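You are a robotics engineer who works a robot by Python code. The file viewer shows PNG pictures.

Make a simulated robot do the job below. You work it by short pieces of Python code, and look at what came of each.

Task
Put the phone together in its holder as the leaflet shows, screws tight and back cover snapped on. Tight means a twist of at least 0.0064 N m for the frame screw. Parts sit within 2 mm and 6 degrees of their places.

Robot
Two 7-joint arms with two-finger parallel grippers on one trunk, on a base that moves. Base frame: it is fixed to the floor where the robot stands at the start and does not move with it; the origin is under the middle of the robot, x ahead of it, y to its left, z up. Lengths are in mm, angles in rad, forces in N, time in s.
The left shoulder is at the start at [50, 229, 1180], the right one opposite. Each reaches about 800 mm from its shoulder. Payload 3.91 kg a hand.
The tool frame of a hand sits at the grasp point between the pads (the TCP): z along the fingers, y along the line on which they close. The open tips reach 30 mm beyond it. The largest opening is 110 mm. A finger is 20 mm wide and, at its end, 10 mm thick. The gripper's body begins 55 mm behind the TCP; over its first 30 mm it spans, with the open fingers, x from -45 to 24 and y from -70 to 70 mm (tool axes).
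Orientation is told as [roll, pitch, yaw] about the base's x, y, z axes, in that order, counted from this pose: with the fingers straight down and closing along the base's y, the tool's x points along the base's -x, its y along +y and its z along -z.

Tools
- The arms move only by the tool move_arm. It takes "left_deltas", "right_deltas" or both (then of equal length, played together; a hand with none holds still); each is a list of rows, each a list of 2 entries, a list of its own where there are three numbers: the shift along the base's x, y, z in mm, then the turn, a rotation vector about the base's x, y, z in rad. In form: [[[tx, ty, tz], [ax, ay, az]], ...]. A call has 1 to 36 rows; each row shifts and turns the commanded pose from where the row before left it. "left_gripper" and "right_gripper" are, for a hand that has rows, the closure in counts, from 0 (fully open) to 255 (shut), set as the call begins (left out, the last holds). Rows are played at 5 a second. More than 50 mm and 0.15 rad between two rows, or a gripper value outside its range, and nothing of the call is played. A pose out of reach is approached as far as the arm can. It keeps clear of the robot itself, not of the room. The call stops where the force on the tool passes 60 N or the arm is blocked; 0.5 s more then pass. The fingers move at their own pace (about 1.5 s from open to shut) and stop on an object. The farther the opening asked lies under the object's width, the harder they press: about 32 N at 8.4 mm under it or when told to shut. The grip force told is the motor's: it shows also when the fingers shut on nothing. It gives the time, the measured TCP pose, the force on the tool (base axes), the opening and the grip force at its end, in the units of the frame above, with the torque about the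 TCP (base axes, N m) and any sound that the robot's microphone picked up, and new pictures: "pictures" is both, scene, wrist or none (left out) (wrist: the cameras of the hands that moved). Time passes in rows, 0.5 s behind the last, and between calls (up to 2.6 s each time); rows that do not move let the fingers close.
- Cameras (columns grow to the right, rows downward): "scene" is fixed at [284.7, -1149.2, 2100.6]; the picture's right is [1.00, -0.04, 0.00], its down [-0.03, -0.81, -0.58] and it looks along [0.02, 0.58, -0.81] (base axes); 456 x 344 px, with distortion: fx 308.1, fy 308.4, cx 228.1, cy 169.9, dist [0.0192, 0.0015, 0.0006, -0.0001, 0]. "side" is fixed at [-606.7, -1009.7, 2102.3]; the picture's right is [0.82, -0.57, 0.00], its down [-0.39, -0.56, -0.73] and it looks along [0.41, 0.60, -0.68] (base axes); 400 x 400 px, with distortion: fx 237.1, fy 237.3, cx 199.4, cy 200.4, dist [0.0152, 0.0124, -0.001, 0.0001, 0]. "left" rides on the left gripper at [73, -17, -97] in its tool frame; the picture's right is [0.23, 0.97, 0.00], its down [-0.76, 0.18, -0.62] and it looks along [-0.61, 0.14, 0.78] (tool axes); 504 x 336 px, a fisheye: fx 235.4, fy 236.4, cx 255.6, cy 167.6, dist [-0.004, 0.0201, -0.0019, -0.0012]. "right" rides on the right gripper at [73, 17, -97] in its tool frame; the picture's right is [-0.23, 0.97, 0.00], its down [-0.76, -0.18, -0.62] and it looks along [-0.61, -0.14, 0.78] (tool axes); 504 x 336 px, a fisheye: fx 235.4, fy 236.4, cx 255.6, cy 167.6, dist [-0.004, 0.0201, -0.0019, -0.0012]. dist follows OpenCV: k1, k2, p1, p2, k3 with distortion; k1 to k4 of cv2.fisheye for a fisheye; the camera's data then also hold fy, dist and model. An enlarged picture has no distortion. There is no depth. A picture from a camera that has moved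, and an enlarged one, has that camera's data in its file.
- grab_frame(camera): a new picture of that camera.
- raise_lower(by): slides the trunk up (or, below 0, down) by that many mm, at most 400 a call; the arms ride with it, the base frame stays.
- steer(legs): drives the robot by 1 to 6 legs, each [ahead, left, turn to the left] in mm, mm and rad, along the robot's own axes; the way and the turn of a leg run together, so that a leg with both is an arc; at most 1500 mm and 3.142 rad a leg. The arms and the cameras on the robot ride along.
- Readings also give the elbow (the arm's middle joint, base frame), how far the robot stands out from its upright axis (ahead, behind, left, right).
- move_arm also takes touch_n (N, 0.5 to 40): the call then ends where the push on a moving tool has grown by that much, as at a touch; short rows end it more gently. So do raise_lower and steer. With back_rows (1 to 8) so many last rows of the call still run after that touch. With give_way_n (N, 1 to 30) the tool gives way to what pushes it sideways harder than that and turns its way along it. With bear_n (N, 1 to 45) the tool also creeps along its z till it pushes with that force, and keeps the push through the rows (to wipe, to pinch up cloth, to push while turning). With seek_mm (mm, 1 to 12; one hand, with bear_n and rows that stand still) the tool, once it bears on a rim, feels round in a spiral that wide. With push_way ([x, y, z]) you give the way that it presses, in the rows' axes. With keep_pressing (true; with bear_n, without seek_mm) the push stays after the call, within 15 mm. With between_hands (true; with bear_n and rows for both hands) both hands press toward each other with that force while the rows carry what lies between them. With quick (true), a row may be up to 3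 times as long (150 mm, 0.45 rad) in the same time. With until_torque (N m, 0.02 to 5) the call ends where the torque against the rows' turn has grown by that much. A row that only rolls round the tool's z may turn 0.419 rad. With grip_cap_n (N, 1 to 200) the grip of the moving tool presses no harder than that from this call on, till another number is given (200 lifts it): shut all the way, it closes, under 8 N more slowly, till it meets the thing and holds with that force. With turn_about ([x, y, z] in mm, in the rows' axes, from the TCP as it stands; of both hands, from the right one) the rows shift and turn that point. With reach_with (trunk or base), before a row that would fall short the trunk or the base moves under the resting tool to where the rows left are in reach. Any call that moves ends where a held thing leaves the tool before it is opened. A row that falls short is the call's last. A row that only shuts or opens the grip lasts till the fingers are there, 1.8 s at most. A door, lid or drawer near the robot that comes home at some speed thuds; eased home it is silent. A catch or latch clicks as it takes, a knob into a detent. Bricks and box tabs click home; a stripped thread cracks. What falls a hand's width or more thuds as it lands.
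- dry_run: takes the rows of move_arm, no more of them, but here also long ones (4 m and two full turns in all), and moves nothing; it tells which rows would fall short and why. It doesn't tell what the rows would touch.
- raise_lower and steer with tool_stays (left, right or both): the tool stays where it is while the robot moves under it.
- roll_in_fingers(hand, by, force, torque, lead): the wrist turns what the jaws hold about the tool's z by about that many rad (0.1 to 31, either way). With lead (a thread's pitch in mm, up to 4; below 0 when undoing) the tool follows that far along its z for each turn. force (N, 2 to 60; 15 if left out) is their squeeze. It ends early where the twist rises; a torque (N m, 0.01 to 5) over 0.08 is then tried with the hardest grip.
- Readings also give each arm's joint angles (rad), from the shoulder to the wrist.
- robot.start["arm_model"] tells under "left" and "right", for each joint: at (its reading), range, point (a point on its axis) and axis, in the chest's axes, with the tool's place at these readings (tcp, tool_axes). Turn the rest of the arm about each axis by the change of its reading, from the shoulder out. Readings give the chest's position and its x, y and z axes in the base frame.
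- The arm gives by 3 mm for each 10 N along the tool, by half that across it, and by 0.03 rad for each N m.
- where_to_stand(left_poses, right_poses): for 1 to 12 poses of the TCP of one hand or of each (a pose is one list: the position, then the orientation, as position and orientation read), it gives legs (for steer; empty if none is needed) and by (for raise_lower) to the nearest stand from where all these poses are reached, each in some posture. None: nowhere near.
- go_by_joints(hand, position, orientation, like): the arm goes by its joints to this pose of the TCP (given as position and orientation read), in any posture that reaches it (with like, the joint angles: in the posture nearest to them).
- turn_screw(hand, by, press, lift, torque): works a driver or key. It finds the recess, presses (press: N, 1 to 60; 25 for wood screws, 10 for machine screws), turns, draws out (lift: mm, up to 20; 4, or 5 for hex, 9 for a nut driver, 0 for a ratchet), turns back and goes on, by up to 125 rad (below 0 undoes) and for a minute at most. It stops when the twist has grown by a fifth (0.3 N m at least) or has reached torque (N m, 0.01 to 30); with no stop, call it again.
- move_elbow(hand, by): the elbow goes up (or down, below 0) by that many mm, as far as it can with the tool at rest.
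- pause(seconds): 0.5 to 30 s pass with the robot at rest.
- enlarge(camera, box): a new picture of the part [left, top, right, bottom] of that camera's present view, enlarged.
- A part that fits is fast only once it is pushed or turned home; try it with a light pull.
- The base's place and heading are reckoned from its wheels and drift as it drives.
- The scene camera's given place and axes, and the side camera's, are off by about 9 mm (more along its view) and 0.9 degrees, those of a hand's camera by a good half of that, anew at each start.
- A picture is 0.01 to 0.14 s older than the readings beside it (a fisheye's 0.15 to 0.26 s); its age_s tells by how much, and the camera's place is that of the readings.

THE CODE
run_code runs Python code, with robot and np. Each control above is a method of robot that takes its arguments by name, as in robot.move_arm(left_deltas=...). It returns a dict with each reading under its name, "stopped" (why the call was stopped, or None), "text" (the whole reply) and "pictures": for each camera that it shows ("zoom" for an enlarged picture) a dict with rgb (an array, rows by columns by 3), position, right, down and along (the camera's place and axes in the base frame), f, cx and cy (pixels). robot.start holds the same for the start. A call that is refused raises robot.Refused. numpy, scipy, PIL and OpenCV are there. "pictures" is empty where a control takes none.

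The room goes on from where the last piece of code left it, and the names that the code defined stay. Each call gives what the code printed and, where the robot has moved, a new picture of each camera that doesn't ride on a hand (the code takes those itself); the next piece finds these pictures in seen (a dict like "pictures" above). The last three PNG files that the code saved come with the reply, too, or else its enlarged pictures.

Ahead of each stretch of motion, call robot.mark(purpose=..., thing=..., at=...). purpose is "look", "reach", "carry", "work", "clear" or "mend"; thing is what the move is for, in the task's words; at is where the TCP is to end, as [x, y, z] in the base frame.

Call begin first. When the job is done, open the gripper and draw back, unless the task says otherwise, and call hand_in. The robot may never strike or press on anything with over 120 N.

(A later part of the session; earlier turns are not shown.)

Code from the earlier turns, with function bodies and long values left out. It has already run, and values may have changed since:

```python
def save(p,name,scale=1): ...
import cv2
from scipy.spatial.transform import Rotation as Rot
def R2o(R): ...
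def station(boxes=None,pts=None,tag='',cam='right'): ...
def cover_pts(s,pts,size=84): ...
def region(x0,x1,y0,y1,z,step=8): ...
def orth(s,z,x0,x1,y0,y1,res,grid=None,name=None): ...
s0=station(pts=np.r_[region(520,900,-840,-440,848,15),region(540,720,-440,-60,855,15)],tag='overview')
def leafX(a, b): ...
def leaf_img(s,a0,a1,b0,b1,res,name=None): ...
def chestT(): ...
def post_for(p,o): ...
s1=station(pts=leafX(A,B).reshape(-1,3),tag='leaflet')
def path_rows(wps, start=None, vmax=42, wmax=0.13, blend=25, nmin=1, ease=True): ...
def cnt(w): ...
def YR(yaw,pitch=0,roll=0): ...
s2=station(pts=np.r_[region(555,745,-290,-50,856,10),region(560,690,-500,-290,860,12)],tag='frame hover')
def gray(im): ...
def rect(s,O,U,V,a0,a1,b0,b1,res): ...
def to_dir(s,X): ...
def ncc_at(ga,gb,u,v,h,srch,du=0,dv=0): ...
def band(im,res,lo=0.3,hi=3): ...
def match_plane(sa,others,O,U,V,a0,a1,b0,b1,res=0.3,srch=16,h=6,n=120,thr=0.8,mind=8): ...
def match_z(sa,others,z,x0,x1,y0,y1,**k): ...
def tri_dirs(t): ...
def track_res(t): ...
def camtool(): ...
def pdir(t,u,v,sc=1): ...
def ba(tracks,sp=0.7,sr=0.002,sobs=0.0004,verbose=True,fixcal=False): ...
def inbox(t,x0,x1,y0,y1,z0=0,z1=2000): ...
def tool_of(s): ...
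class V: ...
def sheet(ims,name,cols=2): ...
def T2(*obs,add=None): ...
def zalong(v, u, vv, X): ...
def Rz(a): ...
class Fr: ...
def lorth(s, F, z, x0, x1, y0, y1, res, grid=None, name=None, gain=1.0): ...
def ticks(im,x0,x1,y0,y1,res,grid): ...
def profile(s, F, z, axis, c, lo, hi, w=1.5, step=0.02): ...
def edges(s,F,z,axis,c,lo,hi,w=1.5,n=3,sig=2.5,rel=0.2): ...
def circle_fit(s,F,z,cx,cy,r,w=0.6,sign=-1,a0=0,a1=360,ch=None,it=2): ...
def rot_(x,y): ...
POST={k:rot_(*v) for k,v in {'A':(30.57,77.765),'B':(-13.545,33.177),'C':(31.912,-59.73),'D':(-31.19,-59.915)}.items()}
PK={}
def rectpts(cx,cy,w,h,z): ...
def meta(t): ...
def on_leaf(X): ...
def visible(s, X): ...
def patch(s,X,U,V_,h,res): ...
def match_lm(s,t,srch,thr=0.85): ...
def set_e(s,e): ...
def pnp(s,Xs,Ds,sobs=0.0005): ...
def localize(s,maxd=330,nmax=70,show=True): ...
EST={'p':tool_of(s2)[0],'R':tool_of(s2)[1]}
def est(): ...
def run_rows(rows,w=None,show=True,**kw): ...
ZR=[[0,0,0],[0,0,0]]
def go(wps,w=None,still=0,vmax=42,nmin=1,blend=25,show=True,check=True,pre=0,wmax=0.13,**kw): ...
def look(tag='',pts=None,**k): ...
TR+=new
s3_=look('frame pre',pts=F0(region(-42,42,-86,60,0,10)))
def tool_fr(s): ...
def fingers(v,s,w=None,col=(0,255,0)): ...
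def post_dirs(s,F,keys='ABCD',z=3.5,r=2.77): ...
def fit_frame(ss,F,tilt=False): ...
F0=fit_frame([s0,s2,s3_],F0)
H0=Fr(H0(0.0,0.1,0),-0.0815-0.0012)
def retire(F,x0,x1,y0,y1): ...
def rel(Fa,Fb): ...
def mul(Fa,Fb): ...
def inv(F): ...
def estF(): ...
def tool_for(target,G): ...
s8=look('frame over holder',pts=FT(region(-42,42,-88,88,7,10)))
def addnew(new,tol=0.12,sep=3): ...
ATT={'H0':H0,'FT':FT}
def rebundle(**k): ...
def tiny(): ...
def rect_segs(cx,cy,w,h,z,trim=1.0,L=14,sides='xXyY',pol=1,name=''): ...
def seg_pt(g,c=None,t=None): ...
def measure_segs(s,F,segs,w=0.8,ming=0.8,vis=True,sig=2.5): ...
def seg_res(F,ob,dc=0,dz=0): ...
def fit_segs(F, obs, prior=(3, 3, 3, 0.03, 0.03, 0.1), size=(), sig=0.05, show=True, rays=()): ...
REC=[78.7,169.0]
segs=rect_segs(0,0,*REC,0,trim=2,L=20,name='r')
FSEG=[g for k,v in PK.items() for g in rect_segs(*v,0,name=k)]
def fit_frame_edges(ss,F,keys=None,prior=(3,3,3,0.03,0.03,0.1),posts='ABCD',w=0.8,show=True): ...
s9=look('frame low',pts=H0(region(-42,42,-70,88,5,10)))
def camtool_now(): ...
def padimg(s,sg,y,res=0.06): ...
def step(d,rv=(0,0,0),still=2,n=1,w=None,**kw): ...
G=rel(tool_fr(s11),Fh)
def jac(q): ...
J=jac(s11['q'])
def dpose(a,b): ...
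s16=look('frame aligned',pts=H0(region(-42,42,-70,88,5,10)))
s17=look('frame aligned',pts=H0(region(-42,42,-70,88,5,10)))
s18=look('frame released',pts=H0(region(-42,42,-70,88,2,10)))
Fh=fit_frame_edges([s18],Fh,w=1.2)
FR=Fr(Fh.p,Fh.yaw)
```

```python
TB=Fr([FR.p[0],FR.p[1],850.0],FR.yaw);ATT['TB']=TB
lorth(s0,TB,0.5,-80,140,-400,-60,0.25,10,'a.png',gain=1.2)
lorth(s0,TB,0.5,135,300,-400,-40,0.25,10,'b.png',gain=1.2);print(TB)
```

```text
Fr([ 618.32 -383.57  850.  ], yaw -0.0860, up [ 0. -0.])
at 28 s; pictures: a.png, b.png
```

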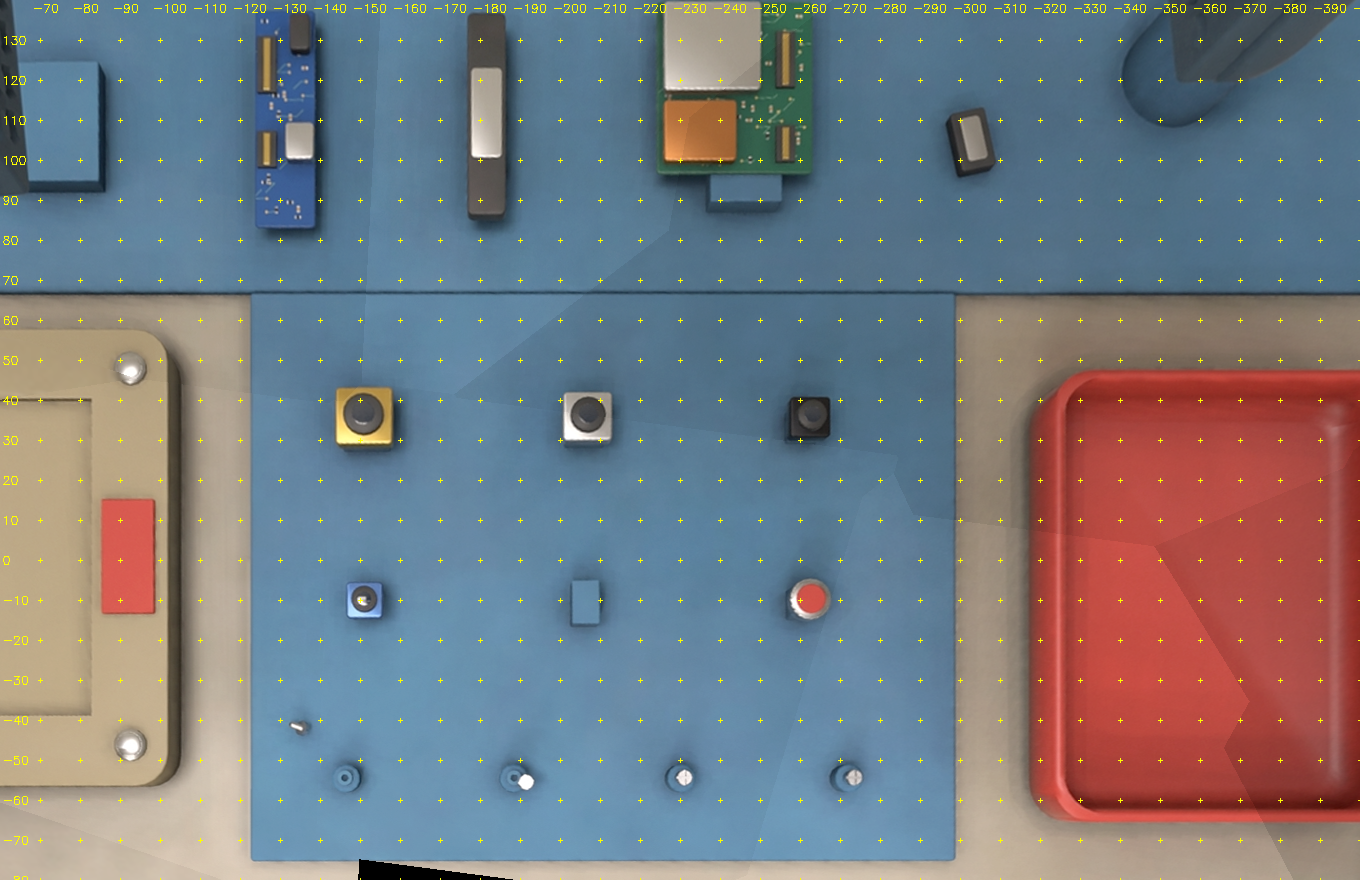

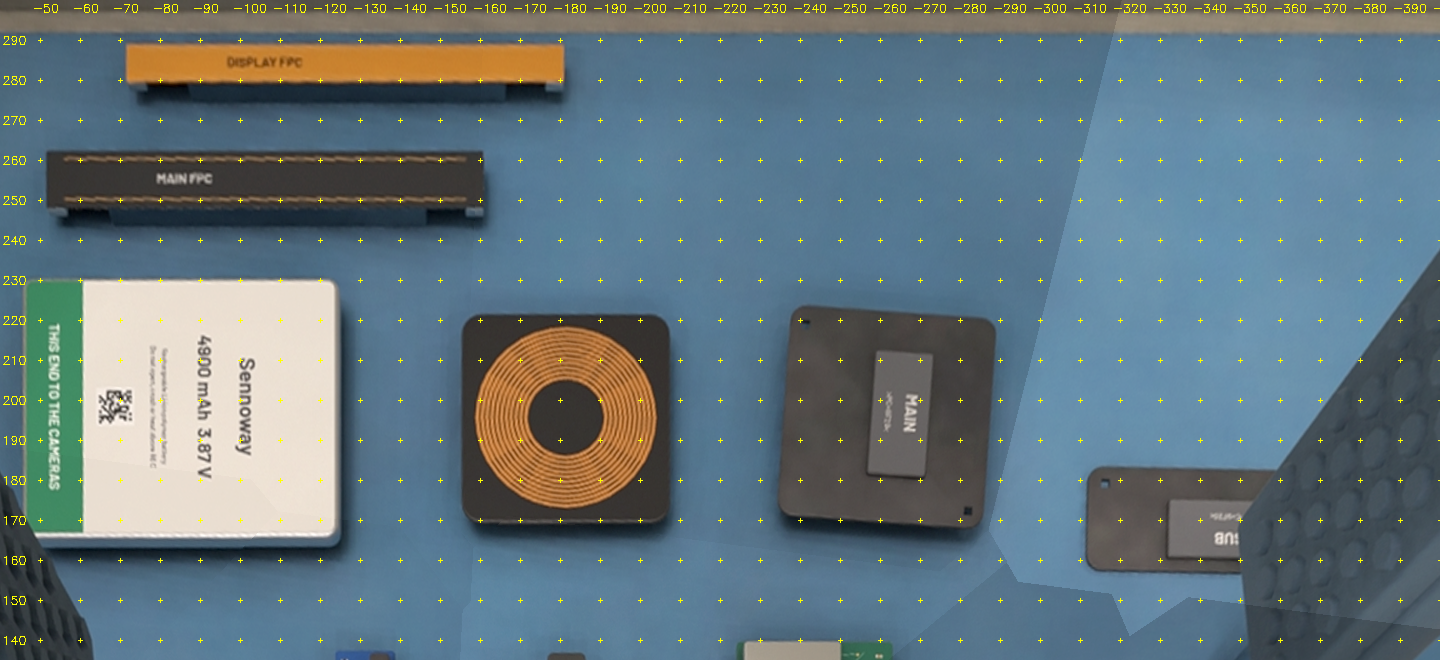

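```python
TIP=30.7
YM=TB.yaw-np.pi/2
step([0,0,14],still=0,n=1)
tgt=TB(104.7,-141.5,10+TIP)
robot.mark(purpose='reach',thing='sub-board',at=(tgt-[0,0,9]).round(1).tolist())
c=est()
go([(c[0]+[10,-15,14],c[1]),(tgt+[0,0,14],YR(YM)),(tgt,YR(YM))],w=16,still=2)
s19=look('sub pre',pts=np.r_[TB(region(78,142,-145,-118,1,7)),TB(region(20,230,-270,-60,0,16))])
save(s19['full'],'a.png',2)
lorth(s19,TB,0,75,145,-150,-110,0.06,5,'b.png',gain=1.2);
```

```text
t 28.3 stop None | p [617.5, -384.4, 899.7] o [0.005, 0.007, -1.656] F [0.2, 0.2, 0.9] M [0.02, -0.02, -0.05] w 83.8 g 0.1
    ["right joints allow a turn about the tool's z of: [3.142, -2.967]"]
t 30.1 stop None | p [711.3, -532.4, 891.8] o [0.002, 0.001, -1.655] F [-0.6, -0.6, 0.6] M [0.02, 0.02, -0.01] w 16.2 g 0.2
    ["right joints allow a turn about the tool's z of: [3.665, -2.269]"]
st 19 lm 5/19 inl 4 med 0.61 e [ 1.69 -2.14 -1.14  0.71 -1.78  0.5 ] sd [0.11 0.15 0.12 3.26 1.33 0.68] 
   tool [ 712.81 -533.19  889.03] [ 0.005  0.005 -1.655]
   vs expected [ 2.34  0.35 -1.67] [ 4.4 -5.4  2.1]
at 30 s; pictures: scene, side, a.png, b.png
```

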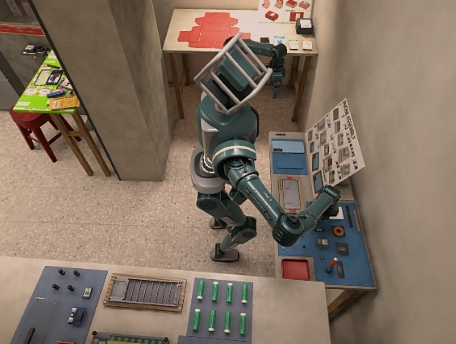

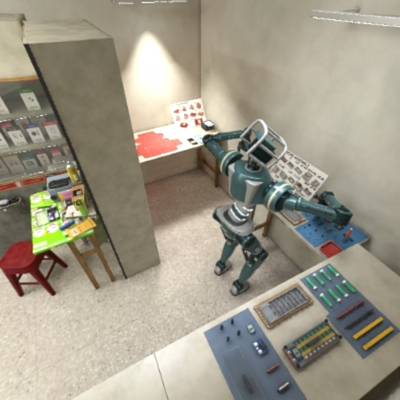

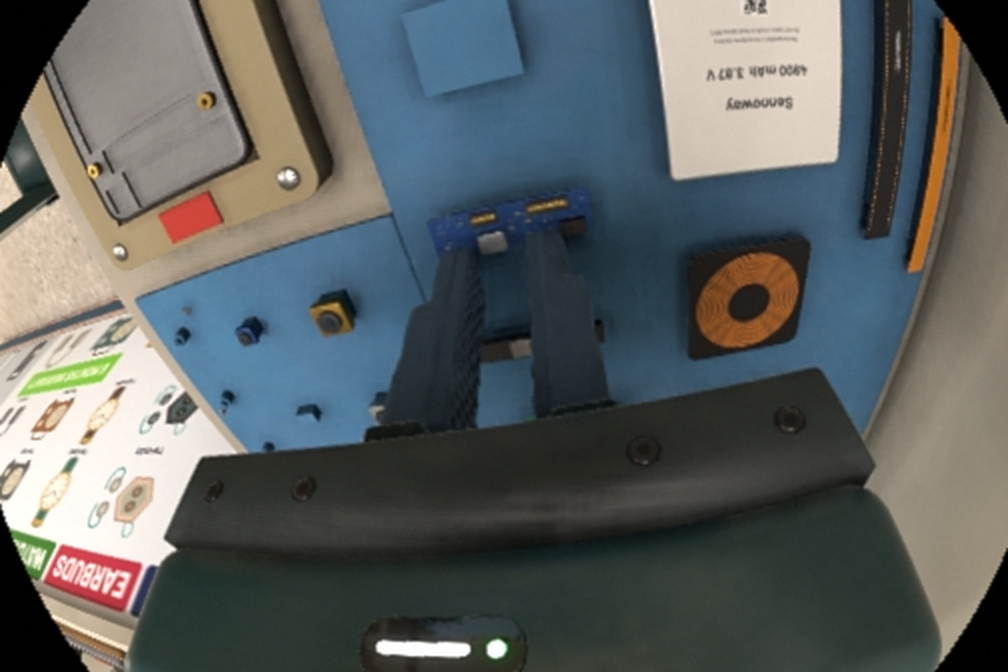

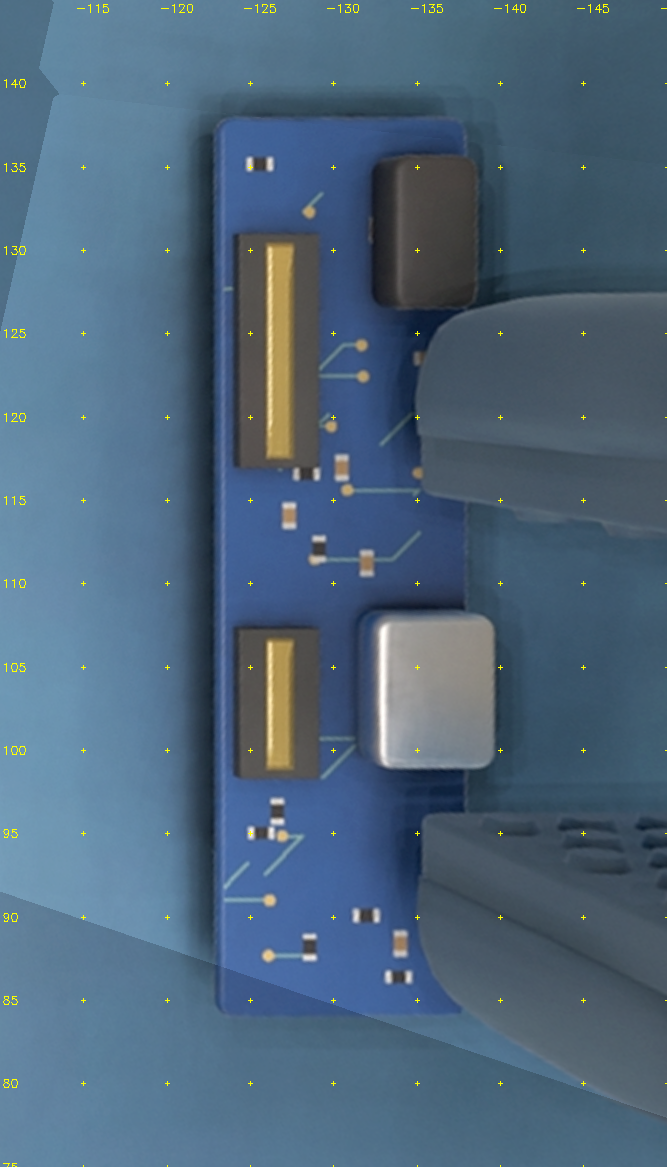

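```python
def match_tb(sa,others,z,x0,x1,y0,y1,**k): return match_plane(sa,others,TB(0,0,z),-TB.R[:,1],TB.R[:,0],-y1,-y0,x0,x1,**k)
cover_pts(s19,TB(region(-70,295,-230,-50,0,12)))
new=[]
for z,box in((0,(75,146,-146,-116)),(2.8,(158,238,-132,-50)),(-0.5,(162,230,-215,-148)),(2,(238,297,-190,-45)),(-7,(55,135,-135,-55)),(4.4,(-60,65,-112,-70)),(1,(-25,55,-165,-135)),(1,(78,145,-195,-168))):
    n_=match_tb(s19,[s0,s1],z,*box,res=0.15,srch=2.5,h=3.5,n=14,mind=5,thr=0.8)
    n_=[t for t in n_ if 0 in t and visible(s19,tri_dirs(t))];print(z,box,[(TB.inv(tri_dirs(t)).round(1).tolist(),round(track_res(t)[1],2)) for t in n_]);new+=n_
tiny()
```

```text
0 (75, 146, -146, -116) [([107.8, -132.2, 2.2], np.float64(0.15)), ([99.9, -132.3, 1.9], np.float64(0.23)), ([106.4, -126.3, 0.4], np.float64(0.1)), ([130.0, -126.3, 0.3], np.float64(0.07)), ([95.6, -126.8, -0.4], np.float64(0.08)), ([118.1, -126.6, 0.1], np.float64(0.0)), ([108.0, -138.0, 2.3], np.float64(0.13)), ([99.9, -138.0, 2.3], np.float64(0.06))]
2.8 (158, 238, -132, -50) [([197.2, -92.9, 2.9], np.float64(0.06)), ([189.6, -92.8, 2.9], np.float64(0.06)), ([192.6, -100.6, 2.8], np.float64(0.06)), ([213.8, -91.1, 2.8], np.float64(0.06)), ([201.2, -102.4, 2.8], np.float64(0.06)), ([183.3, -92.8, 2.9], np.float64(0.07)), ([206.6, -101.3, 2.8], np.float64(0.06)), ([205.0, -92.5, 2.8], np.float64(0.06)), ([185.8, -102.7, 2.9], np.float64(0.07))]
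-0.5 (162, 230, -215, -148) [([190.2, -173.4, -0.8], np.float64(0.13)), ([206.3, -197.2, -1.0], np.float64(0.15)), ([206.5, -173.2, -0.9], np.float64(0.13))]
2 (238, 297, -190, -45) [([256.8, -85.7, -1.6], np.float64(0.02)), ([257.7, -91.8, -1.4], np.float64(0.01)), ([257.6, -78.7, -1.5], np.float64(0.01)), ([287.4, -105.7, -1.6], np.float64(0.05)), ([286.6, -111.6, -1.7], np.float64(0.08))]
-7 (55, 135, -135, -55) []
4.4 (-60, 65, -112, -70) [([-38.7, -83.6, 4.3], np.float64(0.23)), ([13.7, -87.2, 4.7], np.float64(0.17)), ([47.8, -94.7, 3.6], np.float64(0.12)), ([-13.9, -99.6, 4.9], np.float64(0.14)), ([-14.1, -86.9, 4.7], np.float64(0.27)), ([-46.0, -97.3, 3.7], np.float64(0.05))]
1 (-25, 55, -165, -135) [([41.9, -144.6, 2.8], np.float64(0.09))]
1 (78, 145, -195, -168) [([100.5, -178.3, 1.8], np.float64(0.18)), ([100.4, -184.7, 1.9], np.float64(0.13))]
at 30 s; pictures: t.png
```

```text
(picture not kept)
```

```python
print(addnew(new,0.2))
def seed(sref,X,others,h=4.0,srch=2.0,thr=0.8):
    t={sref['id']:to_dir(sref,X)};m=meta(t);m['X']=np.array(X);m['h']=h
    for s in others:
        if visible(s,X):
            d=match_lm(s,t,srch,thr)
            if d is not None: t[s['id']]=d
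    del m['X']
    if len(t)>1: X,e=track_res(t);print('seed',TB.inv(X).round(2),round(e,2),list(t));TR.append(t)
    else: print('seed failed',TB.inv(X).round(1))
    return t
cover_pts(s19,TB([[67,-122,-7],[-75,-122,-7],[67,-40,-7]]))
mats=[seed(s0,TB(*p),[s1,s2,s8,s19]) for p in([67.5,-121.5,-7],[-76,-121.7,-7],[67.5,-39,-7],[67.5,-300,-7],[-76,-300,-7],[93,-84,-2],[124,-84,-2])]
DROP=[4,5,6,10,11,12,13,14,15,16,17]
for t in TR:
    for i in DROP: t.pop(i,None)
rebundle()
print(H0,FR,TB,'tip',H0.inv(tool_fr(s9)([[0,-44,30]])));tiny()
```

```text
25
seed failed [  67.5 -121.5   -7. ]
seed failed [ -76.  -121.7   -7. ]
seed failed [ 67.5 -39.   -7. ]
seed failed [  67.5 -300.    -7. ]
seed failed [ -76. -300.   -7.]
seed failed [ 93. -84.  -2.]
seed failed [124. -84.  -2.]
it 18 cal [ 3.051  0.993 -4.611 -1.547 -2.572 -5.538 -0.019 -0.155] 
 sd [0.308 0.256 0.619 1.506 1.781 1.008 0.081 0.228] res pct [0.235 0.678 1.723] finger 0.56
 st 0 overview [-3.87  3.58  0.75 -0.88  2.41  0.9 ] n 197
 st 1 leaflet [0.42 1.37 0.42 1.4  0.56 0.58] n 155
 st 2 frame hover [-0.5  -1.12  0.81  3.25 -9.34  0.15] n 65
 st 3 frame pre [ 1.05  0.85  0.19 -2.07  0.21  1.88] n 40
 st 7 after pause [ 0.98 -0.41 -0.61 -0.14 -0.2   3.41] n 23
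 st 8 frame over holder [-0.16 -0.41 -0.28  1.05  0.45  1.36] n 29
 st 9 frame low [ 0.59 -2.02 -0.84  1.68  2.28  0.09] n 23
 st 18 frame released [-0.08 -0.16  0.55  2.6   1.67  0.71] n 23
 st 19 sub pre [ 1.59 -1.68 -0.98 -0.34  0.03  1.01] n 29
Fr([ 618.19 -383.14  854.75], yaw -0.0861, up [0. 0.]) Fr([ 618.24 -383.31  855.61], yaw -0.0859, up [0. 0.]) Fr([ 618.23 -383.31  850.31], yaw -0.0859, up [0. 0.]) tip [[-43.491  -2.171   0.21 ]]
at 30 s; pictures: t.png
```

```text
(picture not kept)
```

```python
va=[V(s,TB(67.5,-121.5,-7),10,400,up=TB.R[:,0]) for s in(s0,s19,s1)]+[V(s,TB(93,-84,-3),10,400,up=TB.R[:,0]) for s in(s0,s19,s1)]+[V(s,TB(-76,-121.7,-7),10,400,up=TB.R[:,0]) for s in(s0,s19,s2)]
sheet(va,'a.png',3)
def fit_rect(ss,F,w,h,z=0,pol=0,sides='xXyY',srch=0.8,prior=(3,3,3,1e-4,1e-4,0.1),size=True,L=10,trim=1.2,ch=None,show=True,cx=0,cy=0,vis=True,ming=0.8):
    ds=np.zeros(2)
    for w_ in(srch,0.35):
        sg=rect_segs(cx,cy,w,h,z,trim=trim,L=L,sides=sides,pol=pol,name='r')
        if ch is not None:
            for g in sg: g['ch']=ch
        obs=[o for s in ss for o in measure_segs(s,F,sg,w_,vis=vis,ming=ming)]
        F,d=fit_segs(F,obs,prior,size=('r',) if size else (),show=show and w_<0.4)
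        if size: w+=d[0];h+=d[1]
    return F,round(w,2),round(h,2)
n_=match_tb(s19,[s0,s1],-0.3,83,139,-139,-122,res=0.08,srch=1.0,h=1.6,n=30,mind=2.5,thr=0.7)
print([(TB.inv(tri_dirs(t)).round(2).tolist(),round(float(track_res(t)[1]),2)) for t in n_ if 0 in t])
```

```text
[([114.45, -127.3, -0.74], 0.23), ([87.42, -125.9, -0.56], 0.05), ([90.82, -126.29, -0.63], 0.09), ([106.26, -125.87, 0.47], 0.04), ([117.37, -130.5, -0.73], 0.17), ([87.58, -134.03, -0.52], 0.01), ([129.91, -125.87, 0.5], 0.07), ([87.26, -128.96, -0.5], 0.01), ([111.3, -128.55, -0.47], 0.0), ([95.32, -126.57, -0.69], 0.11), ([132.13, -128.49, -0.51], 0.0), ([89.42, -131.28, -0.5], 0.01), ([134.7, -124.81, -0.49], 0.01), ([122.31, -131.96, -0.79], 0.26), ([117.78, -125.86, 0.26], 0.07), ([99.13, -125.89, 0.19], 0.08)]
at 30 s; pictures: a.png
```

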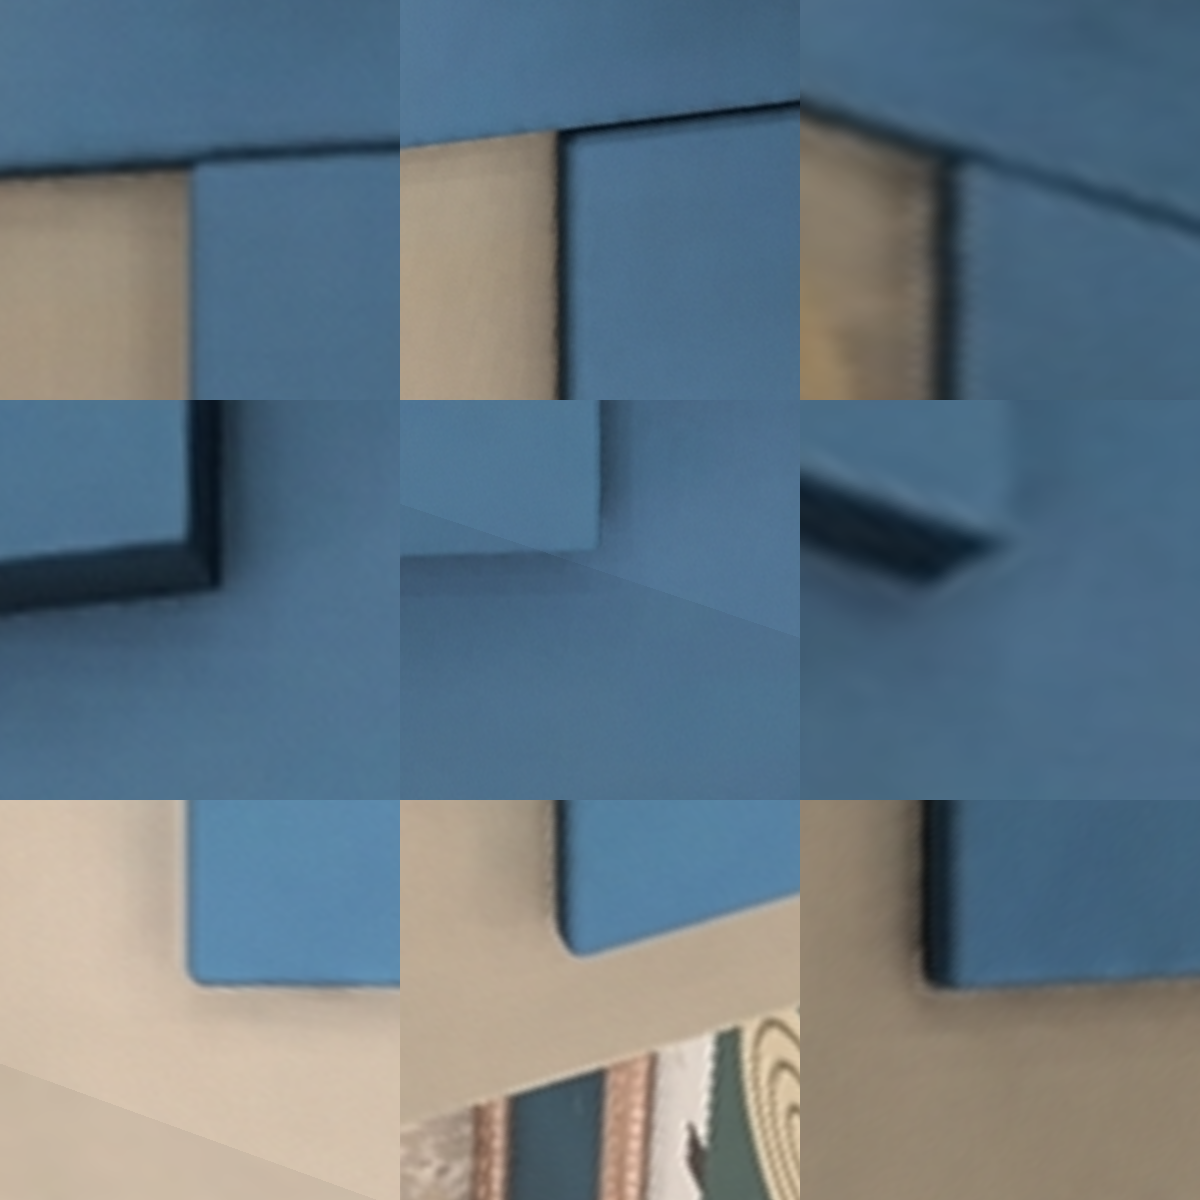

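```python
def TT(*obs,keep=True,h=4):
    t={o[0].s['id']:o[0].dir(o[1],o[2]) for o in obs};X,e=track_res(t);print('pt',TB.inv(X).round(2),round(e,2))
    if keep: TR.append(t);meta(t)['h']=h
    return t
m1=TT((va[0],194,166),(va[1],170,140),(va[2],165,165))
m2=TT((va[3],188,140),(va[4],198,148),(va[5],215,145));print('stand foot',zalong(va[3],221,186,tri_dirs(m2))-TB.p[2])
m3=TT((va[6],190,184),(va[7],170,160),(va[8],155,188))
SB=Fr(TB(110.6,-130.2,-0.5),TB.yaw)
im=lorth(s19,SB,0,-30,30,-12,12,0.05,2,gain=1.4);im2=lorth(s19,SB,2.5,-30,30,-12,12,0.05,2,gain=1.4);im3=lorth(s0,SB,0,-30,30,-12,12,0.05,2,gain=1.4)
sheet([im,im2,im3],'a.png',3)
for ax,c,lo,hi in((0,27,-1,6),(0,-27,-1,6),(1,7.4,-24,-14),(1,7.4,20,26),(1,-7.4,-2,0)): print(ax,c,edges(s19,SB,0,ax,c,lo,hi,1.2),edges(s0,SB,0,ax,c,lo,hi,1.2))
```

```text
pt [  69.97 -120.88   -9.09] 0.23
pt [ 95.72 -83.85  -1.74] 0.24
stand foot -7.6262951842612665
pt [ -75.34 -120.94   -9.26] 0.13
0 27 [(27.34, -4.5), (27.6, 1.3)] [(27.16, 1.0)]
0 -27 [(-27.65, -0.5), (-26.78, -1.4), (-26.49, 0.6)] [(-27.04, 3.1), (-26.44, -1.2)]
1 7.4 [(6.7, 2.7), (6.97, -5.7), (7.4, -5.1)] [(6.62, -0.8), (7.11, 0.9), (7.65, -0.3)]
1 7.4 [(6.77, 3.1), (7.02, -5.2), (7.46, -6.7)] [(6.93, 1.7)]
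1 -7.4 [(-8.15, -0.5), (-7.9, 1.5), (-7.64, -2.2)] [(-8.04, 2.4), (-7.76, 3.7), (-7.49, 3.3)]
at 30 s; pictures: a.png
```

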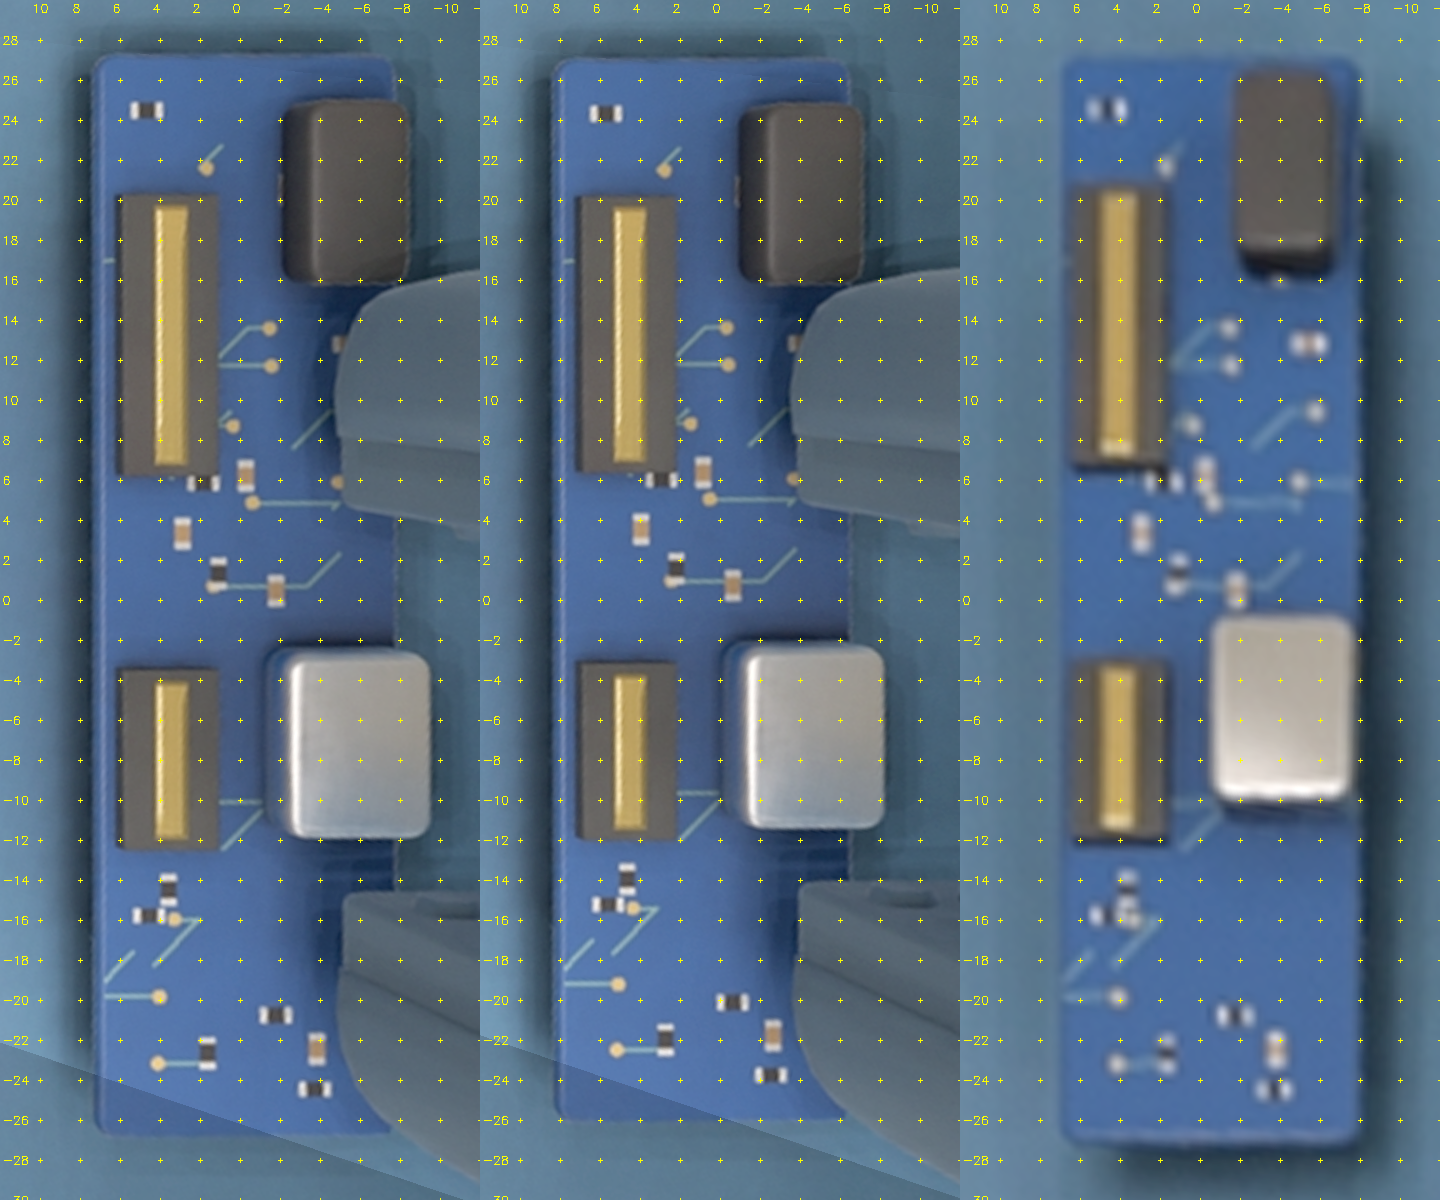

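```python
TIP=30.4
SB=Fr(SB(0.3,-0.39,0),SB.yaw);ATT['SB']=SB
ERRS=[]
def look(tag='',pts=None,**k):
    s=station(tag=tag,pts=pts);localize(s,**k)
    p,R=tool_of(s);e=np.r_[p-EST['p'],Rot.from_matrix(R@EST['R'].T).as_rotvec()*1e3];print('   vs expected',e.round(2));ERRS.append((s['id'],e))
    EST['p'],EST['R']=p,R;return s
go([(SB(-7.2,-9.6,1.05+TIP),YR(YM))],nmin=3,still=2)
s20=look('sub grasp',pts=SB(region(-28,28,-8,8,0,7)))
print('tips in board axes',SB.inv(tool_fr(s20)(0,0,TIP)))
v=fingers(V(s20,SB(-7,-4,0),22,900,gain=1.4),s20);sheet([v],'a.png')
```

```text
t 31.2 stop None | p [707.5, -530.4, 884.5] o [-0.004, -0.008, -1.656] F [0.2, 0.0, -0.8] M [0.0, -0.02, -0.02] w 16.2 g 0.1
    ["right joints allow a turn about the tool's z of: [3.665, -2.269]"]
st 20 lm 30/43 inl 29 med 0.58 e [ 1.69 -1.33 -1.6   1.75 -0.44  3.59] sd [0.03 0.04 0.05 0.9  0.39 0.23] 
   tool [ 708.92 -531.9   881.85] [-0.003 -0.005 -1.654]
   vs expected [-0.61 -0.02  0.6  -4.6   3.22  2.71]
tips in board axes [-7.893 -9.818  1.647]
at 31 s; pictures: scene, side, a.png
```

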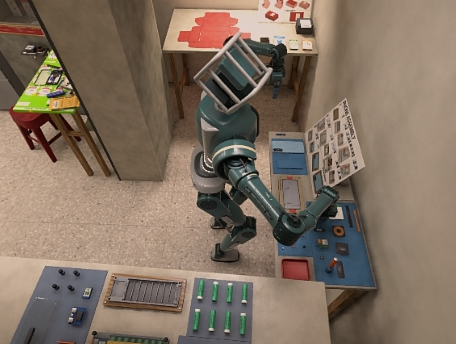

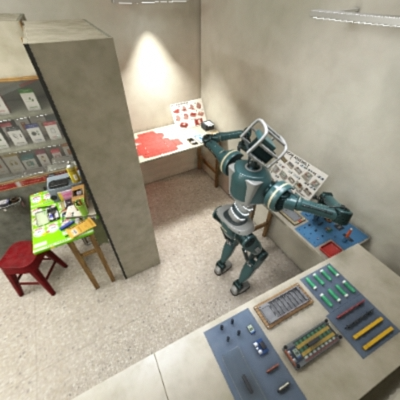

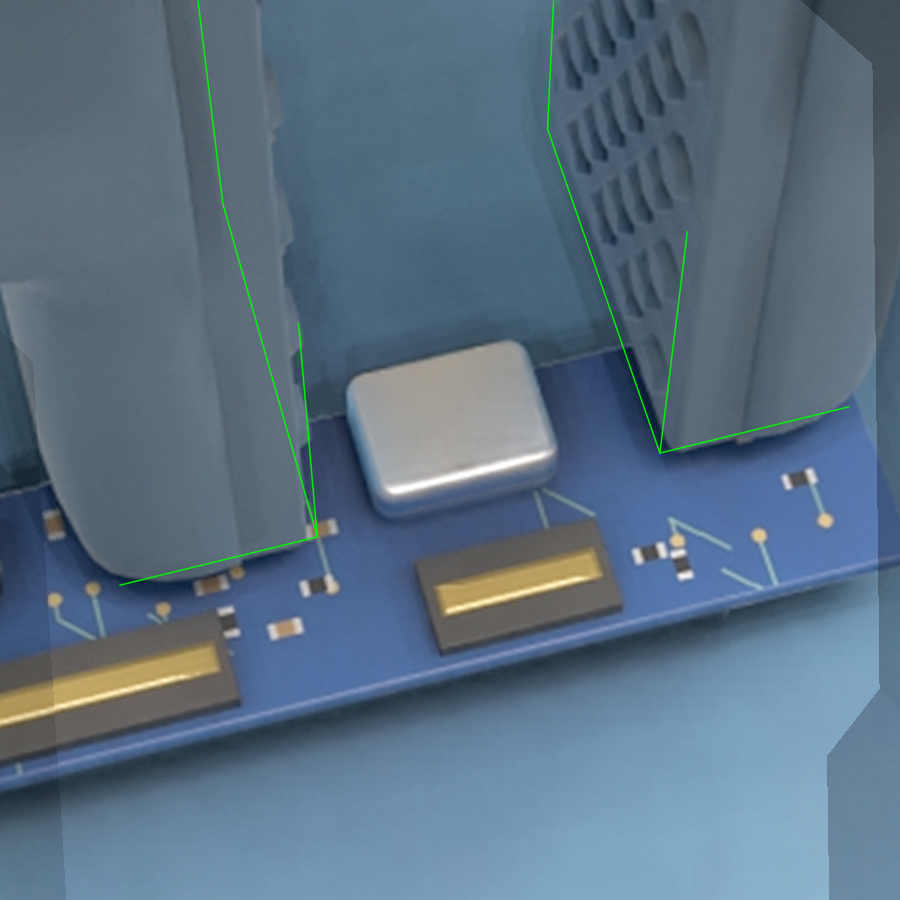

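```python
step(TB.R@[0.45,0,-0.65],still=1)
run_rows([ZR,ZR],w=7.0)
retire(SB,-29,29,-9,9)
s21=look('sub gripped',pts=SB(region(-28,28,-8,8,0,7)))
print('tips in board axes',SB.inv(tool_fr(s21)(0,0,TIP)))
v=fingers(V(s21,SB(-7,-4,0),22,900,gain=1.4),s21).line(SB(rectpts(0,0,54.1,14.7,0)));sheet([v],'a.png')
```

```text
t 31.7 stop None | p [707.5, -531.5, 883.4] o [-0.004, -0.008, -1.656] F [0.6, -1.2, -0.1] M [0.01, 0.03, 0.01] w 16.2 g 0.0
    ["right joints allow a turn about the tool's z of: [3.665, -2.269]"]
t 32.5 stop None | p [707.5, -531.6, 883.4] o [-0.004, -0.008, -1.656] F [-0.7, 0.6, 0.2] M [0.0, -0.03, -0.03] w 8.6 g 6.9
    ["right joints allow a turn about the tool's z of: [3.665, -2.269]"]
st 21 lm 25/35 inl 25 med 0.41 e [ 1.16 -1.77  0.05  0.85 -1.22  4.87] sd [0.04 0.04 0.05 0.89 0.41 0.22] 
   tool [ 708.59 -533.17  881.82] [-0.003 -0.004 -1.655]
   vs expected [-0.78 -1.23  0.62  0.32 -0.21 -0.75]
tips in board axes [ -8.106 -11.103   1.615]
at 33 s; pictures: scene, side, a.png
```

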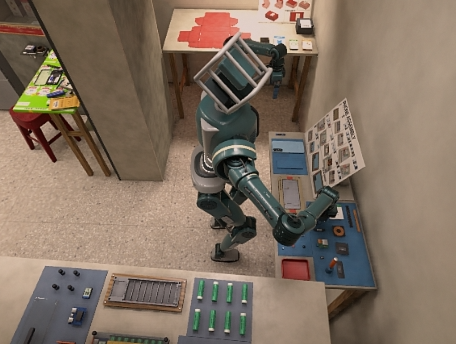

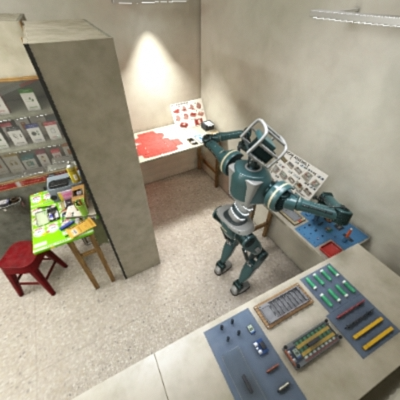

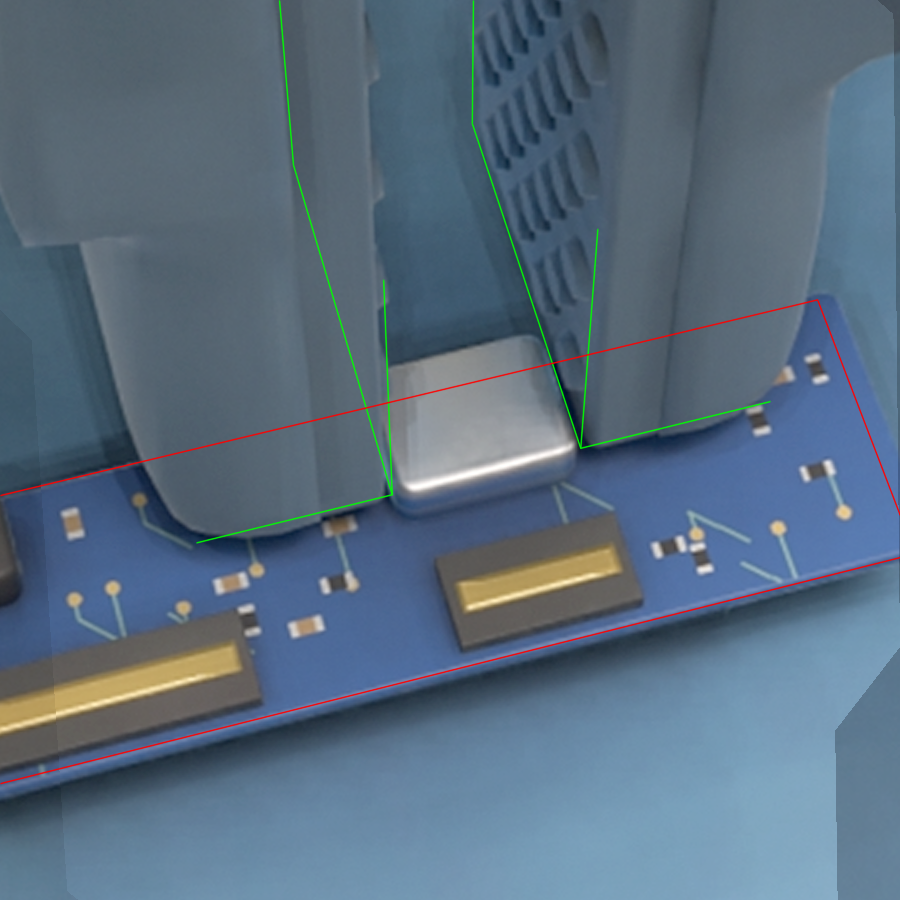

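```python
def set_scale(k):
    global PK,POST,FSEG
    PK={n:tuple(k*np.array(v)) for n,v in PK_0.items()};POST={n:k*v for n,v in POST_0.items()};FSEG=[g for n,v in PK.items() for g in rect_segs(*v,0,name=n)]
PK_0=dict(PK);POST_0=dict(POST)
for k in(1.0,0.997,0.994,0.991):
    set_scale(k);print(k,fit_frame_edges([s18,s19,s20],Fr(FR(0,0,0.3),FR.yaw),prior=(3,3,3,0.002,0.002,0.1),posts=''))
```

```text
n 85 0 med res 0.033 out 4 sd [0.01 0.01 0.03] [0.5 1.3 0.3] dsize []
1.0 Fr([ 618.2  -383.39  855.65], yaw -0.0862, up [0.006 0.006])
  n 75 0 med res 0.037 out 8 sd [0.02 0.01 0.04] [0.6 1.3 0.3] dsize []
0.997 Fr([ 618.27 -383.2   855.97], yaw -0.0859, up [0.004 0.004])
  n 132 0 med res 0.061 out 24 sd [0.01 0.01 0.04] [0.6 0.7 0.3] dsize []
0.994 Fr([ 618.36 -382.64  856.44], yaw -0.0854, up [-0.005  0.004])
  n 129 0 med res 0.041 out 4 sd [0.01 0.01 0.03] [0.5 0.6 0.2] dsize []
0.991 Fr([ 618.4  -382.79  856.59], yaw -0.0854, up [-0.002  0.002])
at 33 s; pictures: none, as the robot has not moved
```

```python
for k,dz in((0.991,1.0),(0.989,1.3),(0.987,1.55),(0.985,1.8)):
    set_scale(k);print(k,fit_frame_edges([s18,s19,s20],Fr(FR(0.1,0.5,dz),FR.yaw),prior=(3,3,3,0.002,0.002,0.1),posts=''))
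obs=[o for s in(s0,s2,s3_) for o in measure_segs(s,H0,segs,1.2)]+[o for s in(s19,s20) for o in measure_segs(s,H0,[g for g in segs if False],1.2)]
H1,ds=fit_segs(H0,obs,size=('r',));print(H1,H0,np.array(REC)+ds)
for k in(0.997,0.993,0.989,0.985):
    set_scale(k);print(k,fit_frame_edges([s0,s2,s3_],Fr(F0(0,0,(1-k)*150),F0.yaw),prior=(3,3,3,0.004,0.004,0.1),posts='',w=1.2))
```

```text
n 129 0 med res 0.041 out 4 sd [0.01 0.01 0.03] [0.5 0.6 0.2] dsize []
0.991 Fr([ 618.4  -382.79  856.59], yaw -0.0854, up [-0.002  0.002])
  n 128 0 med res 0.054 out 21 sd [0.02 0.01 0.04] [0.6 0.6 0.3] dsize []
0.989 Fr([ 618.35 -382.86  856.41], yaw -0.0848, up [0.    0.004])
  n 96 0 med res 0.033 out 11 sd [0.01 0.01 0.04] [0.6 0.6 0.3] dsize []
0.987 Fr([ 618.49 -383.06  856.95], yaw -0.0850, up [ 0.001 -0.001])
  n 93 0 med res 0.035 out 12 sd [0.01 0.01 0.04] [0.6 0.6 0.3] dsize []
0.985 Fr([ 618.53 -383.2   857.13], yaw -0.0849, up [ 0.002 -0.003])
  n 63 0 med res 0.022 out 1 sd [0.01 0.02 0.02] [0.2 0.8 0.2] dsize [-0.45 -1.17]
Fr([ 618.23 -383.09  854.76], yaw -0.0861, up [0.001 0.   ]) Fr([ 618.19 -383.14  854.75], yaw -0.0861, up [0. 0.]) [ 78.246 167.83 ]
  n 171 0 med res 0.081 out 34 sd [0.01 0.01 0.02] [0.3 0.8 0.1] dsize []
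0.997 Fr([ 643.11 -201.17  852.24], yaw 1.4837, up [ 0.007 -0.001])
  n 181 0 med res 0.051 out 3 sd [0.01 0.01 0.02] [0.2 0.5 0.1] dsize []
0.993 Fr([ 642.87 -201.17  852.57], yaw 1.4848, up [0.001 0.001])
  n 179 0 med res 0.039 out 4 sd [0.01 0.01 0.01] [0.2 0.5 0.1] dsize []
0.989 Fr([ 642.69 -201.18  852.85], yaw 1.4851, up [-0.002  0.003])
  n 151 0 med res 0.038 out 10 sd [0.01 0.01 0.03] [0.4 0.9 0.2] dsize []
0.985 Fr([ 642.38 -201.1   853.56], yaw 1.4855, up [-0.005  0.001])
at 33 s; pictures: none, as the robot has not moved
```

```python
set_scale(0.991)
FR.p=np.array([618.4,-382.8,856.55]);FR.R=Rz(-0.0856)
def part_feats(sref,F,z,x0,x1,y0,y1,n=30,mind=2.5,res=0.07,keep=None):
    im=lorth(sref,F,z,x0,x1,y0,y1,res);cs=cv2.goodFeaturesToTrack(band(im,res,0.12,1.0),n*2,0.03,mind/res,blockSize=9)[:,0]
    P=np.array([[x1-v*res,y1-u*res,z] for u,v in cs]);P=np.array([p for p in P if visible(sref,F(p)) and (keep is None or keep(p))])
    return P[:n]
def patch_rays(sref,Fref,P,s,F,h=1.4,srch=1.5,res=0.07,thr=0.8):
    out=[]
    for p in P:
        if not visible(s,F(p)): continue
        ia,ma=patch(sref,Fref(p),-Fref.R[:,1],Fref.R[:,0],h+srch+0.8,res);ib,mb=patch(s,F(p),-F.R[:,1],F.R[:,0],h+srch+0.8,res);c=ia.shape[0]//2
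        if not mb[c,c]: continue
        m=ncc_at(band(ia,res,0.1,1.0),band(ib,res,0.1,1.0),c,c,int(h/res),int(srch/res))
        if m and m[2]>thr: out.append((s,p,to_dir(s,F(p+np.array([-(m[1]-c)*res,-(m[0]-c)*res,0])))))
    return out
def track_part(sref,Fref,P,s,F,prior=(3,3,1,0.05,0.05,0.1),srch=2.0,h=1.4):
    for k in(srch,0.5):
        rays=patch_rays(sref,Fref,P,s,F,h=h,srch=k)
        if len(rays)<2: print('  lost part',len(rays));return F
        F,_=fit_segs(F,[],prior,rays=rays,sig=0.03,show=k<1)
    return F
def off_chips(p):
    x,y=p[:2];return not((-14<x<-1 and -9<y<7.5) or (4.5<x<22 and y>0) or (14<x<27 and y<0)) and abs(x)<26 and abs(y)<7
SBP=part_feats(s19,SB,0,-27,27,-7.5,7.5,keep=off_chips,mind=1.8);print(len(SBP))
Fp=track_part(s19,SB,SBP,s21,Fr(SB(-0.8,0,0),SB.yaw));print(rel(SB,Fp))
G=rel(tool_fr(s21),Fp)
def pocket(k,z=0): return Fr(FR(PK[k][0],PK[k][1],z),FR.yaw)
tg=pocket('sub',1.2+3.0)
p,R=tool_for(tg,G)
robot.mark(purpose='carry',thing='sub-board',at=(p-[0,0,4.2]).round(1).tolist())
c=est()
go([(c[0]+[0,0,24],c[1]),(p+[0,0,14],R),(p,R)],still=2,blend=12)
s22=look('sub over',pts=np.r_[FR(region(-40,40,-88,-50,2,8)),FR(region(-40,40,-50,10,0,14))])
Fp=track_part(s19,SB,SBP,s22,mul(tool_fr(s22),G));print('part vs pocket',rel(pocket('sub'),Fp))
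save(s22['full'],'a.png',2);sheet([V(s22,FR(7,-72,2),(45,28),1200,gain=1.3)],'b.png')
```

```text
13
  n 0 10 med res 0.003 out 0 sd [0.01 0.05 0.12] [11.3  6.8  2.9] dsize []
Fr([-0.94  0.1   0.2 ], yaw 0.0077, up [0.005 0.027])
t 34.4 stop None | p [609.8, -466.0, 893.3] o [0.005, 0.019, -1.665] F [0.1, 0.6, -0.2] M [0.0, 0.06, -0.01] w 8.6 g 6.0
    ["right joints allow a turn about the tool's z of: [3.316, -2.793]"]
st 22 lm 14/29 inl 11 med 0.86 e [ 0.09 -0.63 -0.32  0.68 -0.55  3.11] sd [0.14 0.21 0.19 1.4  1.09 0.99] 
   tool [ 610.41 -467.31  893.65] [ 0.005  0.022 -1.663]
   vs expected [-0.32  0.61  1.44 -0.24 -2.04 -0.77]
  n 0 10 med res 0.002 out 0 sd [0.01 0.05 0.12] [10.8  6.6  3. ] dsize []
part vs pocket Fr([-0.33  0.58  5.57], yaw -0.0026, up [-0.003 -0.013])
at 34 s; pictures: scene, side, a.png, b.png
```

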